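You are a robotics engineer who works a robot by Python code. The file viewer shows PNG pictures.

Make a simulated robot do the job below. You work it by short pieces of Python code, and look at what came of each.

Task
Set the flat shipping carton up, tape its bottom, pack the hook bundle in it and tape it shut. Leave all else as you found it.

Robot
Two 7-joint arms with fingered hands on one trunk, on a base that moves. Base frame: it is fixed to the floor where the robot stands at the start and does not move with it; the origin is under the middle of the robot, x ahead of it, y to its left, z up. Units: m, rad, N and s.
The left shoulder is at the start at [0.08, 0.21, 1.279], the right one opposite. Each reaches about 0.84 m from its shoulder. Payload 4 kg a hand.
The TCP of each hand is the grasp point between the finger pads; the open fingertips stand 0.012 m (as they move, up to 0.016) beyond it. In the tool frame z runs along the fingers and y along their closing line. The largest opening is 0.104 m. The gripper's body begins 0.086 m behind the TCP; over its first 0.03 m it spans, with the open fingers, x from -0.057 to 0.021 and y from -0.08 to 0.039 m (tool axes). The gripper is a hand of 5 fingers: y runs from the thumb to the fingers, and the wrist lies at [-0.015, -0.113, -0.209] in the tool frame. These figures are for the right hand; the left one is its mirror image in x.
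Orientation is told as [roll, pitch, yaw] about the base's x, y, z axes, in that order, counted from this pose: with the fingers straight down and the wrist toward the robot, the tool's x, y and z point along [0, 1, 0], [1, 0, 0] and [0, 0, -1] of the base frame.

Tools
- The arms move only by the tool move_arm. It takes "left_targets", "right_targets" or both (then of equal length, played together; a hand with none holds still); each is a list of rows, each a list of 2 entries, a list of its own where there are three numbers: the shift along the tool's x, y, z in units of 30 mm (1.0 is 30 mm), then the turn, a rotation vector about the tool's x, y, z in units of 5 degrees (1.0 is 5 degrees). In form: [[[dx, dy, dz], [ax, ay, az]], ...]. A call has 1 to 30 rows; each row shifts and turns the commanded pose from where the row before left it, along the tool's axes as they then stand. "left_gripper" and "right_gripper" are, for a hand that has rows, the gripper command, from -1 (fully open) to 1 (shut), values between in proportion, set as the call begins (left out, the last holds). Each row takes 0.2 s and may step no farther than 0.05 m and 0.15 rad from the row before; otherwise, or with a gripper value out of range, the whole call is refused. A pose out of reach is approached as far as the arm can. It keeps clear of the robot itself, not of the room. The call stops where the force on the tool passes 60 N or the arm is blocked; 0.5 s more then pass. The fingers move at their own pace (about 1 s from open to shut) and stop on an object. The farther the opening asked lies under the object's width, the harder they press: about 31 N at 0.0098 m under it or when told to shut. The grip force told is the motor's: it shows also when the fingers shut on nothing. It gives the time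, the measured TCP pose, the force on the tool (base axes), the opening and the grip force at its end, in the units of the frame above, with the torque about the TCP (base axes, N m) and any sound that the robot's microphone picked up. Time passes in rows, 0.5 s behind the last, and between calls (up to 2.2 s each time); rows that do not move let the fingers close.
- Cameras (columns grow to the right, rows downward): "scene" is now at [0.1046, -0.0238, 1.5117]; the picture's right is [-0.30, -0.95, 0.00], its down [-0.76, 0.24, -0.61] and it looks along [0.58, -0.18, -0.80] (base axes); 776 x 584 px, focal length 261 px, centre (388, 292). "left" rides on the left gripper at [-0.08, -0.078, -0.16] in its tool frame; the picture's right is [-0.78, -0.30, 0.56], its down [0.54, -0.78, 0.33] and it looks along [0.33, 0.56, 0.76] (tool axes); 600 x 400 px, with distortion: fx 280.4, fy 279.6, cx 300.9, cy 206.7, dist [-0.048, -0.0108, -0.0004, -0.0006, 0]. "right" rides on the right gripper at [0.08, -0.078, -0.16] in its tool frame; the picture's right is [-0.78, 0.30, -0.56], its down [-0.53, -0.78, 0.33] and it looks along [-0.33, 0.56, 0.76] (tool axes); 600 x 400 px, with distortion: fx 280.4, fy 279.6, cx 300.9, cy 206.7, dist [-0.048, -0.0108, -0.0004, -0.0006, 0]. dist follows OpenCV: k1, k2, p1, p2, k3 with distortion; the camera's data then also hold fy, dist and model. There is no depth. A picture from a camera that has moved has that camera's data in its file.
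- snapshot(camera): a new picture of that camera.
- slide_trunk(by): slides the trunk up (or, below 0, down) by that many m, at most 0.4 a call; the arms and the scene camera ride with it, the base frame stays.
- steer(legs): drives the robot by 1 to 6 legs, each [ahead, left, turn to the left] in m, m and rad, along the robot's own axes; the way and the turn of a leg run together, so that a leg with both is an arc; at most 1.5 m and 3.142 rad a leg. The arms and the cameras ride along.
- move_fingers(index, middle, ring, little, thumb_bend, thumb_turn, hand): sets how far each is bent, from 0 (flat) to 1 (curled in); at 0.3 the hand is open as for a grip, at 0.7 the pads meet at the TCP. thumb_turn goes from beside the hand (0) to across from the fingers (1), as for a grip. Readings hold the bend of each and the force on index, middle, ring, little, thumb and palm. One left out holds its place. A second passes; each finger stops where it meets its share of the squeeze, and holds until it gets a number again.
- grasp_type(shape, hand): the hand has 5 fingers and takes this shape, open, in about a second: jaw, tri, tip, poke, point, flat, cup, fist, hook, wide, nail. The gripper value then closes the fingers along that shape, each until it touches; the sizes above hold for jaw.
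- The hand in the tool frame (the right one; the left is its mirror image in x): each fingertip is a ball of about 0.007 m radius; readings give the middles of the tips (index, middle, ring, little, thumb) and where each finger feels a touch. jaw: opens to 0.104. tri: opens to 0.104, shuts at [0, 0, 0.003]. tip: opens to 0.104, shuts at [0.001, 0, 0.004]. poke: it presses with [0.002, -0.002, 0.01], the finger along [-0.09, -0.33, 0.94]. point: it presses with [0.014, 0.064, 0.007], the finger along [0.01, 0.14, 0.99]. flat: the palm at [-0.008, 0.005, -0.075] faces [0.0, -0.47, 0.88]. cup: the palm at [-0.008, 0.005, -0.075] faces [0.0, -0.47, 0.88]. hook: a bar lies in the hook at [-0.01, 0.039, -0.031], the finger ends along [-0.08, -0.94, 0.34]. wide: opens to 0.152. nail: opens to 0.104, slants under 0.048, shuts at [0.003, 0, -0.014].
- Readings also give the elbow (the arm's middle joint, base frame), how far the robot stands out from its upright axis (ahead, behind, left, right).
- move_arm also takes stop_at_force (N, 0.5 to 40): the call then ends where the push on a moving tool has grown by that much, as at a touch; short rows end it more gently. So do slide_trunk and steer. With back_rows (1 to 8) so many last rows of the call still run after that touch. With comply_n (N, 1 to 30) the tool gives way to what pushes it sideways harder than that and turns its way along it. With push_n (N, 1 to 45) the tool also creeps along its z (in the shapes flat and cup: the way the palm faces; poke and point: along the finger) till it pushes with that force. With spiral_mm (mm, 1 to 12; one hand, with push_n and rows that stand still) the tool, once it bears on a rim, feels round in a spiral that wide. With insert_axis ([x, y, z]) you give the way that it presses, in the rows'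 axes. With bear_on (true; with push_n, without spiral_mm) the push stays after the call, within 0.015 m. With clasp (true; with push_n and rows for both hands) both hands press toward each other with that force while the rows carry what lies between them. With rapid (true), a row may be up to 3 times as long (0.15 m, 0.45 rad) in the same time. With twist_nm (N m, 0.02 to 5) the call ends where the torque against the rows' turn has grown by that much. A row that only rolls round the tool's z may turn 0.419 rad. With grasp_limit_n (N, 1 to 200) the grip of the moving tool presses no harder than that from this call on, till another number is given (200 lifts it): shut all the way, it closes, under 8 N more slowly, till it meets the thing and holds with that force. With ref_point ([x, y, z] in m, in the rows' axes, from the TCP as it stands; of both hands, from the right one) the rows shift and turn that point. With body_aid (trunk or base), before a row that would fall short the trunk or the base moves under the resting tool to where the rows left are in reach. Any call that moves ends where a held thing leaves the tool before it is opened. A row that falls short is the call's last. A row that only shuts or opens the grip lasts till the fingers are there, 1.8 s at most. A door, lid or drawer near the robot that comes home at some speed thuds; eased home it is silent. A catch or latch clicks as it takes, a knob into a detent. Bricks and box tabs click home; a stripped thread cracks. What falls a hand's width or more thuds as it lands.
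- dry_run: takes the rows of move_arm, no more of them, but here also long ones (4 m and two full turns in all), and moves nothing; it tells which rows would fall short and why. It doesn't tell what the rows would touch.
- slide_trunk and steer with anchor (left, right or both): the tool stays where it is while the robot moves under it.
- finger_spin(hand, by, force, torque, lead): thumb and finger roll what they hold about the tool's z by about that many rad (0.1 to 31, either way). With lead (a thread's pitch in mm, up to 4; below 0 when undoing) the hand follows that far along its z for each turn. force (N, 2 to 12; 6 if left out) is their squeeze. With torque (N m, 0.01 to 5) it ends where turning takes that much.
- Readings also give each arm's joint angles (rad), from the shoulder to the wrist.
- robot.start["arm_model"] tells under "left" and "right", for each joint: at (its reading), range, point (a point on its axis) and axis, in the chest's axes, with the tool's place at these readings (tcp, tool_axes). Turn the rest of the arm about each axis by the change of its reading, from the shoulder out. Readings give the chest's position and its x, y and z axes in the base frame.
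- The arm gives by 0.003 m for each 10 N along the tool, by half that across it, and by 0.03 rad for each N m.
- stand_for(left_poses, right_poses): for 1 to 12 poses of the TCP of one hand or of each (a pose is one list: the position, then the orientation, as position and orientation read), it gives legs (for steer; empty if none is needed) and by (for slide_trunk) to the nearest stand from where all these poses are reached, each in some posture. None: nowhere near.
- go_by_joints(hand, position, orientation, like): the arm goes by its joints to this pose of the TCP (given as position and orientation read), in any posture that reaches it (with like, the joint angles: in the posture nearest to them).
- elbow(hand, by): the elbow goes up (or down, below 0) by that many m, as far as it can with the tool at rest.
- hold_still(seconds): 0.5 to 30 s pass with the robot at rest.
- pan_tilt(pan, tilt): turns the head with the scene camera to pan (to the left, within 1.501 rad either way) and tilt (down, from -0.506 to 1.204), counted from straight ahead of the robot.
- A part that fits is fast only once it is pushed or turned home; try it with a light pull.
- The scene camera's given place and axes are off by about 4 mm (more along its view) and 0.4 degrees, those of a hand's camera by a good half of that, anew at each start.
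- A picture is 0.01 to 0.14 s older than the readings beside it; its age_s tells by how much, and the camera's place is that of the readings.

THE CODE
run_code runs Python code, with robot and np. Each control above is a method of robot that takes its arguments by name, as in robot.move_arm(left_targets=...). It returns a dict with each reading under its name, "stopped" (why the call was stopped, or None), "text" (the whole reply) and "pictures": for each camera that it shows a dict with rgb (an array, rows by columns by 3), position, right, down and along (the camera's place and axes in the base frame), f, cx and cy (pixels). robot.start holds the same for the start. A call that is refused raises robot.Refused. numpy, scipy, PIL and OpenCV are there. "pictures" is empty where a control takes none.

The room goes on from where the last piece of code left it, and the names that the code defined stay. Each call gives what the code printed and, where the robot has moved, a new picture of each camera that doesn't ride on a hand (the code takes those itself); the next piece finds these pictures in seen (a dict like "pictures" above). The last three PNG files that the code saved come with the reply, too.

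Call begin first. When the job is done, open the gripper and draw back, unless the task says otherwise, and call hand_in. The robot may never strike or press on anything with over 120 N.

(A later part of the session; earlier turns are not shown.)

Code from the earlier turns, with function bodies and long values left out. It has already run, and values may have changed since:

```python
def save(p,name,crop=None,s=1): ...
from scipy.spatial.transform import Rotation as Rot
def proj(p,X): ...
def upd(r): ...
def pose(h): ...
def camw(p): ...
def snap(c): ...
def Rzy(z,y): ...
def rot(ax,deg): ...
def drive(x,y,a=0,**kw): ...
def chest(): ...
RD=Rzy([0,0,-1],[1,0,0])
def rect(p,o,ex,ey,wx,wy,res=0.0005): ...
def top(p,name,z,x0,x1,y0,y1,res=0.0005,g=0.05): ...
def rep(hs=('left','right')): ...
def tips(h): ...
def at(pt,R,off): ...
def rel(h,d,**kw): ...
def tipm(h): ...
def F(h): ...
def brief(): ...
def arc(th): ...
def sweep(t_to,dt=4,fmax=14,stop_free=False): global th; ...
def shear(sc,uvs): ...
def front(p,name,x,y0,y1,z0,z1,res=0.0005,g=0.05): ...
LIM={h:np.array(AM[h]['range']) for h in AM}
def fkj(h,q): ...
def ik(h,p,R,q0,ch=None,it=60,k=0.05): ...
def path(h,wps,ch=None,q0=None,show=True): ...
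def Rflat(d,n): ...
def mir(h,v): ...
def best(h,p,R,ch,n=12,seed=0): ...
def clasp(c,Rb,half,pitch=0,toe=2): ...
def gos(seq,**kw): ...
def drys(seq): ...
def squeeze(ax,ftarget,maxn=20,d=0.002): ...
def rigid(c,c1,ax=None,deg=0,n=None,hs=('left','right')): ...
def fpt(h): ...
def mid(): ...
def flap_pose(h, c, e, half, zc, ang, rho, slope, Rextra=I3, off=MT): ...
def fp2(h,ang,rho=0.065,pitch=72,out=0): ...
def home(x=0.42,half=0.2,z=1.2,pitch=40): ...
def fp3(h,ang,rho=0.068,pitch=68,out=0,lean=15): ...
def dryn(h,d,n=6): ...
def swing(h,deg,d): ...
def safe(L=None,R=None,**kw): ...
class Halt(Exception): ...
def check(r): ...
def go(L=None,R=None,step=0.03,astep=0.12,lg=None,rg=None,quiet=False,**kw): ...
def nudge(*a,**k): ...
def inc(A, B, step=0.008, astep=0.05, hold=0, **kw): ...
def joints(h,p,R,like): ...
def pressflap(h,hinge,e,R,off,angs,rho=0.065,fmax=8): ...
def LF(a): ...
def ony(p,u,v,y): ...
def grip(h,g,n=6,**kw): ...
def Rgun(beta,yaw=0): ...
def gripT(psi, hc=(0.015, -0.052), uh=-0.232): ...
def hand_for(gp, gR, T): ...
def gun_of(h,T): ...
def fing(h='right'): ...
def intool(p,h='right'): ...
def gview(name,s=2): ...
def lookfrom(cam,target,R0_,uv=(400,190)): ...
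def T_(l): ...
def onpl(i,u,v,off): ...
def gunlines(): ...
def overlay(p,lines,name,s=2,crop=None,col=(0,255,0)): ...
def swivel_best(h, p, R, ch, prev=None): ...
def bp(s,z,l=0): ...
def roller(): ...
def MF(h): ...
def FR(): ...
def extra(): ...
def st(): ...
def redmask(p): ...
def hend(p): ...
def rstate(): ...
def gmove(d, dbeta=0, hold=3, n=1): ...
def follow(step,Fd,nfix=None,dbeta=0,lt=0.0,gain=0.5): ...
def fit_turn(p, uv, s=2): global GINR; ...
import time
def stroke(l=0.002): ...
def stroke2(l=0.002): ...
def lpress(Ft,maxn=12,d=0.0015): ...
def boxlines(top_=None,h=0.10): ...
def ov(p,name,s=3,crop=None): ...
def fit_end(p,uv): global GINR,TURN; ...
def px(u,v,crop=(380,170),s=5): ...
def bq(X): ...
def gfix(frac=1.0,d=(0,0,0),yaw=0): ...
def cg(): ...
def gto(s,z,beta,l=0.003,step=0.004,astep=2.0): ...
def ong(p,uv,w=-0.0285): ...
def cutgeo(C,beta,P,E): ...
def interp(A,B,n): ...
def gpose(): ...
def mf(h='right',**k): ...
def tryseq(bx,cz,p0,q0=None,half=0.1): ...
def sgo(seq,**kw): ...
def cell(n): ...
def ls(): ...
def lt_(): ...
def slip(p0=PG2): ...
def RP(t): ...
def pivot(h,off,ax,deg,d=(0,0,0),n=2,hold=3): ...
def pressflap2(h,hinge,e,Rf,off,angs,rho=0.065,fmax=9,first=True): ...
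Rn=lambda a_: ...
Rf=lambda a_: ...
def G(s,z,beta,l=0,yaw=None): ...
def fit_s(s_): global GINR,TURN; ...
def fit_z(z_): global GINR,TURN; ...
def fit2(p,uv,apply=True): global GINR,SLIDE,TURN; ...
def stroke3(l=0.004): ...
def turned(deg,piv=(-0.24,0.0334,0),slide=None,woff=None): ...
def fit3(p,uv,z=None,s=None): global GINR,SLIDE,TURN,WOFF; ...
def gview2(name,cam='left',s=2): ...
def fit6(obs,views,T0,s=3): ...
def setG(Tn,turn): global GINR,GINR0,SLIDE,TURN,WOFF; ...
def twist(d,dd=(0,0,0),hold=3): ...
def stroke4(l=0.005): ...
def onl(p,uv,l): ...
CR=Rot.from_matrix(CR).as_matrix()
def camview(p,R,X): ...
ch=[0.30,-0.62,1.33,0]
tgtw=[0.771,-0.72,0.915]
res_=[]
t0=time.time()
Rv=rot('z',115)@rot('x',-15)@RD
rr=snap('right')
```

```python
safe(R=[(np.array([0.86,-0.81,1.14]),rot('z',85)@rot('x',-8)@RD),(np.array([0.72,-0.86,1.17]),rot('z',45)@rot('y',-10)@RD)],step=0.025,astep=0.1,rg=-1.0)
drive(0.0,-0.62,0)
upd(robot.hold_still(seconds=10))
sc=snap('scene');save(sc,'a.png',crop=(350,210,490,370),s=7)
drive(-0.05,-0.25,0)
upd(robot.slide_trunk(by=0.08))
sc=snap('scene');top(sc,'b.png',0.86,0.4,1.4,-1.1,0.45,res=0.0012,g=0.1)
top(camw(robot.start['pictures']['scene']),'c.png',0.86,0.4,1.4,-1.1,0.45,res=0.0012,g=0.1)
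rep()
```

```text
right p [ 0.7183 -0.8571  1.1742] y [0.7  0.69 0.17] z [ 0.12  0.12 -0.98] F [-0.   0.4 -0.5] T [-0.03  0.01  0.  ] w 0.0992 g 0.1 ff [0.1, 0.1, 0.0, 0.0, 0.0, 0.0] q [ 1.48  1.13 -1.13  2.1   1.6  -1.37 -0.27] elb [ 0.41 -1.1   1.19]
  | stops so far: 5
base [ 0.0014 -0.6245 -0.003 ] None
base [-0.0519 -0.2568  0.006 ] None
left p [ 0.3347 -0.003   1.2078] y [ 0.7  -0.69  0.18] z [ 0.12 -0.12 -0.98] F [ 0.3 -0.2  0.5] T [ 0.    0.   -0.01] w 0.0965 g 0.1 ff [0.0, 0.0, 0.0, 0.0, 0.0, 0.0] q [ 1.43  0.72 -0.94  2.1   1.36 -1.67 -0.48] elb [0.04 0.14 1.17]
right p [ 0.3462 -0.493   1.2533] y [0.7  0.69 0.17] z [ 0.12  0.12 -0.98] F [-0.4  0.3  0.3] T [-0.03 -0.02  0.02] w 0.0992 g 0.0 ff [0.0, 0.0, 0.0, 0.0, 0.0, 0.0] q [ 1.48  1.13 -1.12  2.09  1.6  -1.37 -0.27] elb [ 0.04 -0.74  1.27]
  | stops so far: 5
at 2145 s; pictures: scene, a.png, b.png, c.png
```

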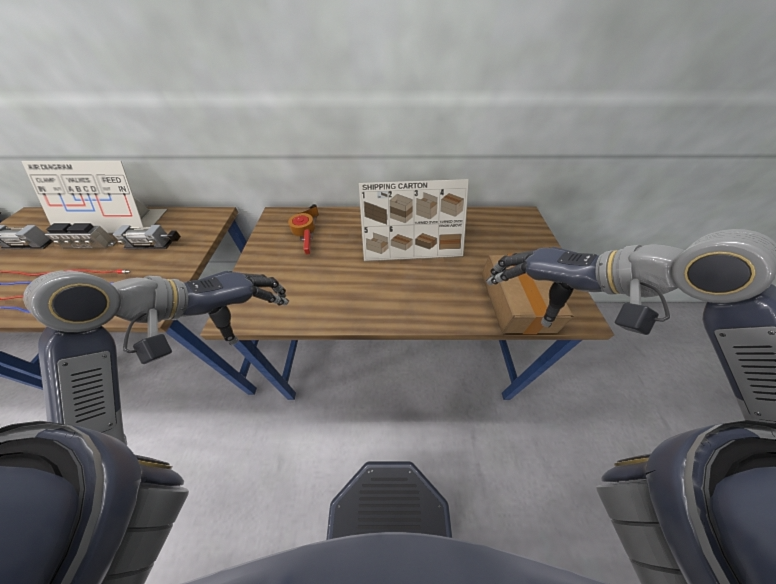

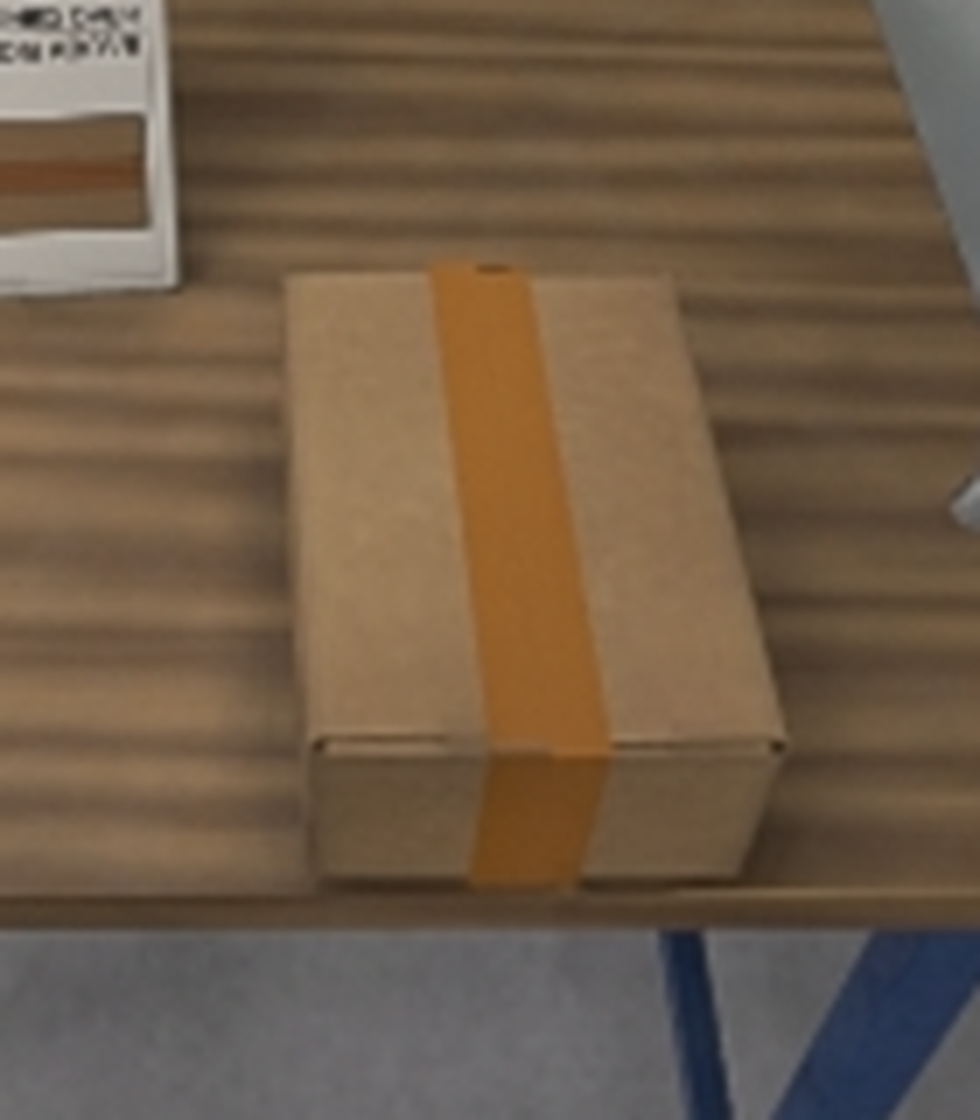

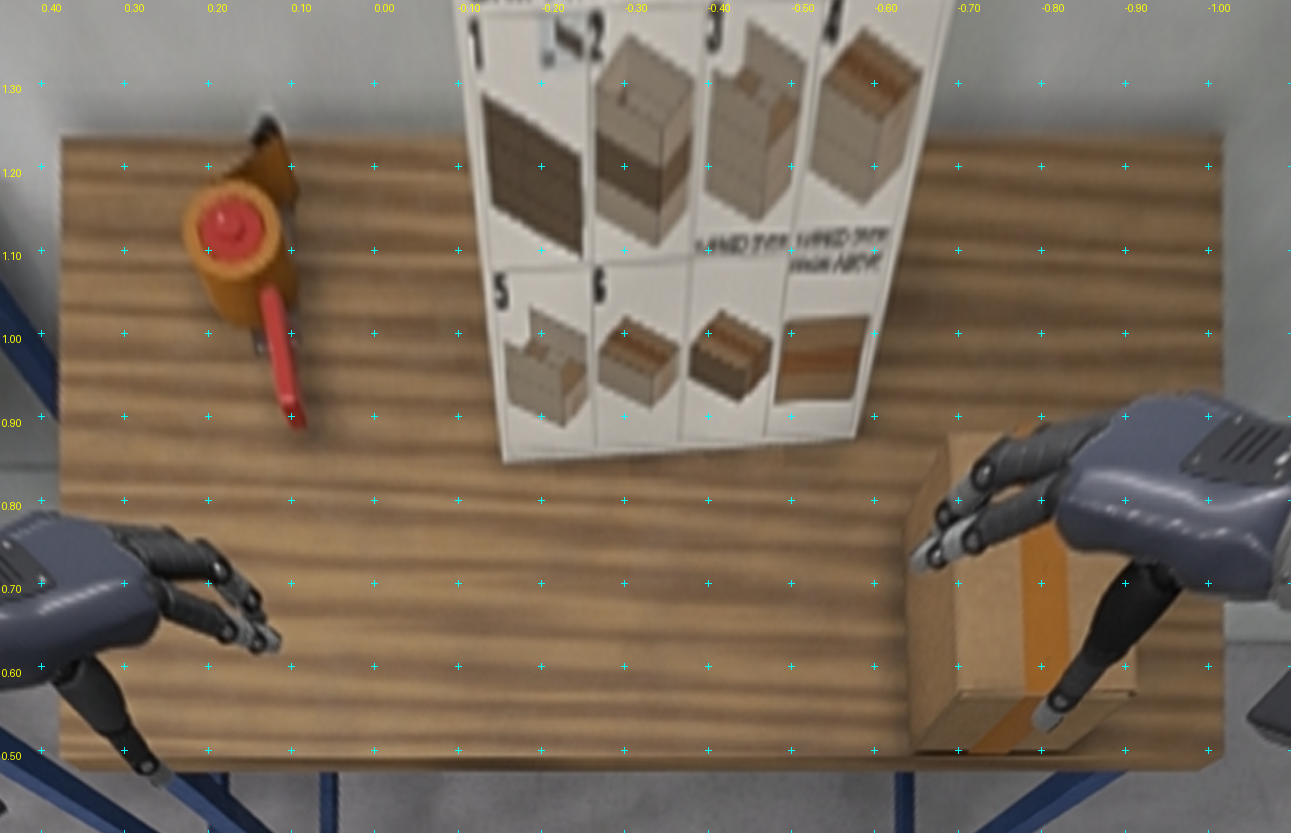

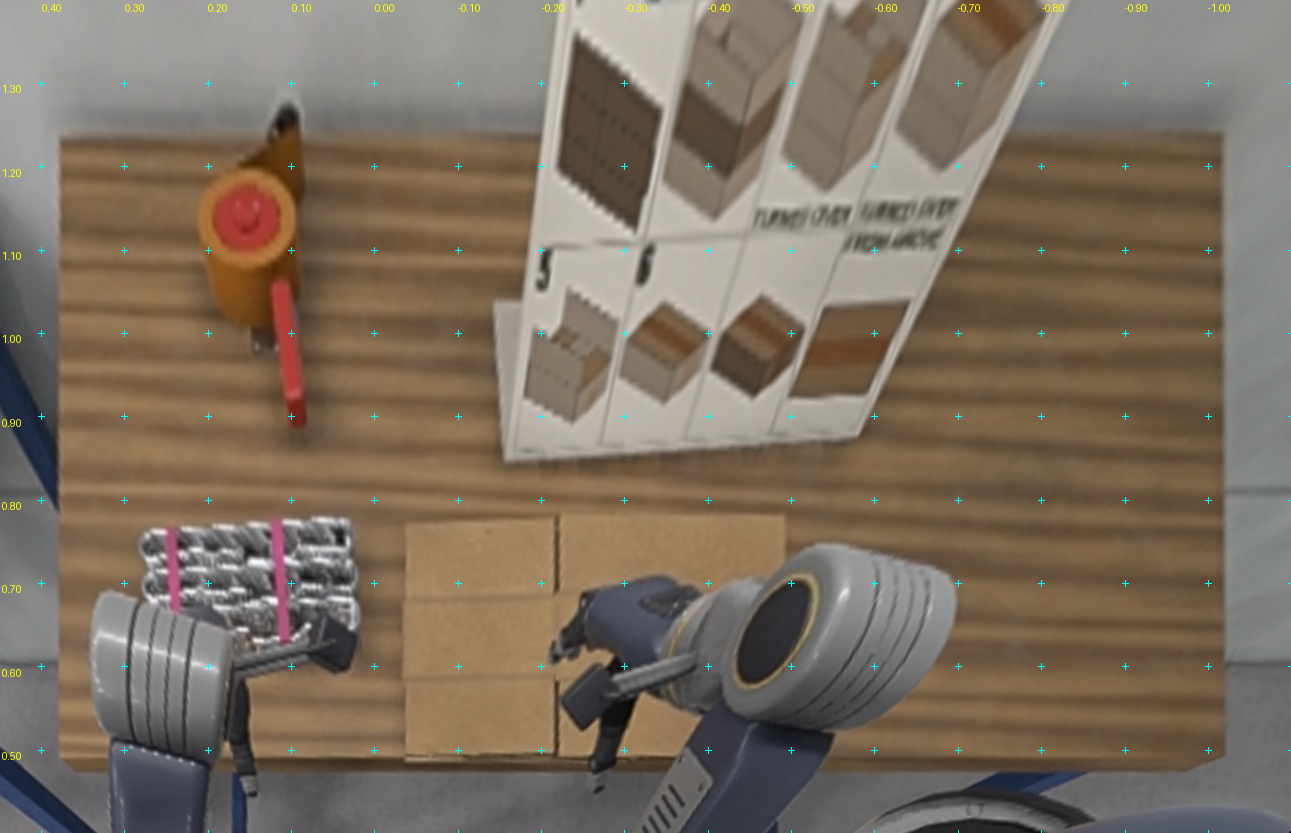

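Request:
hand_in()

```text
Handed in.
```

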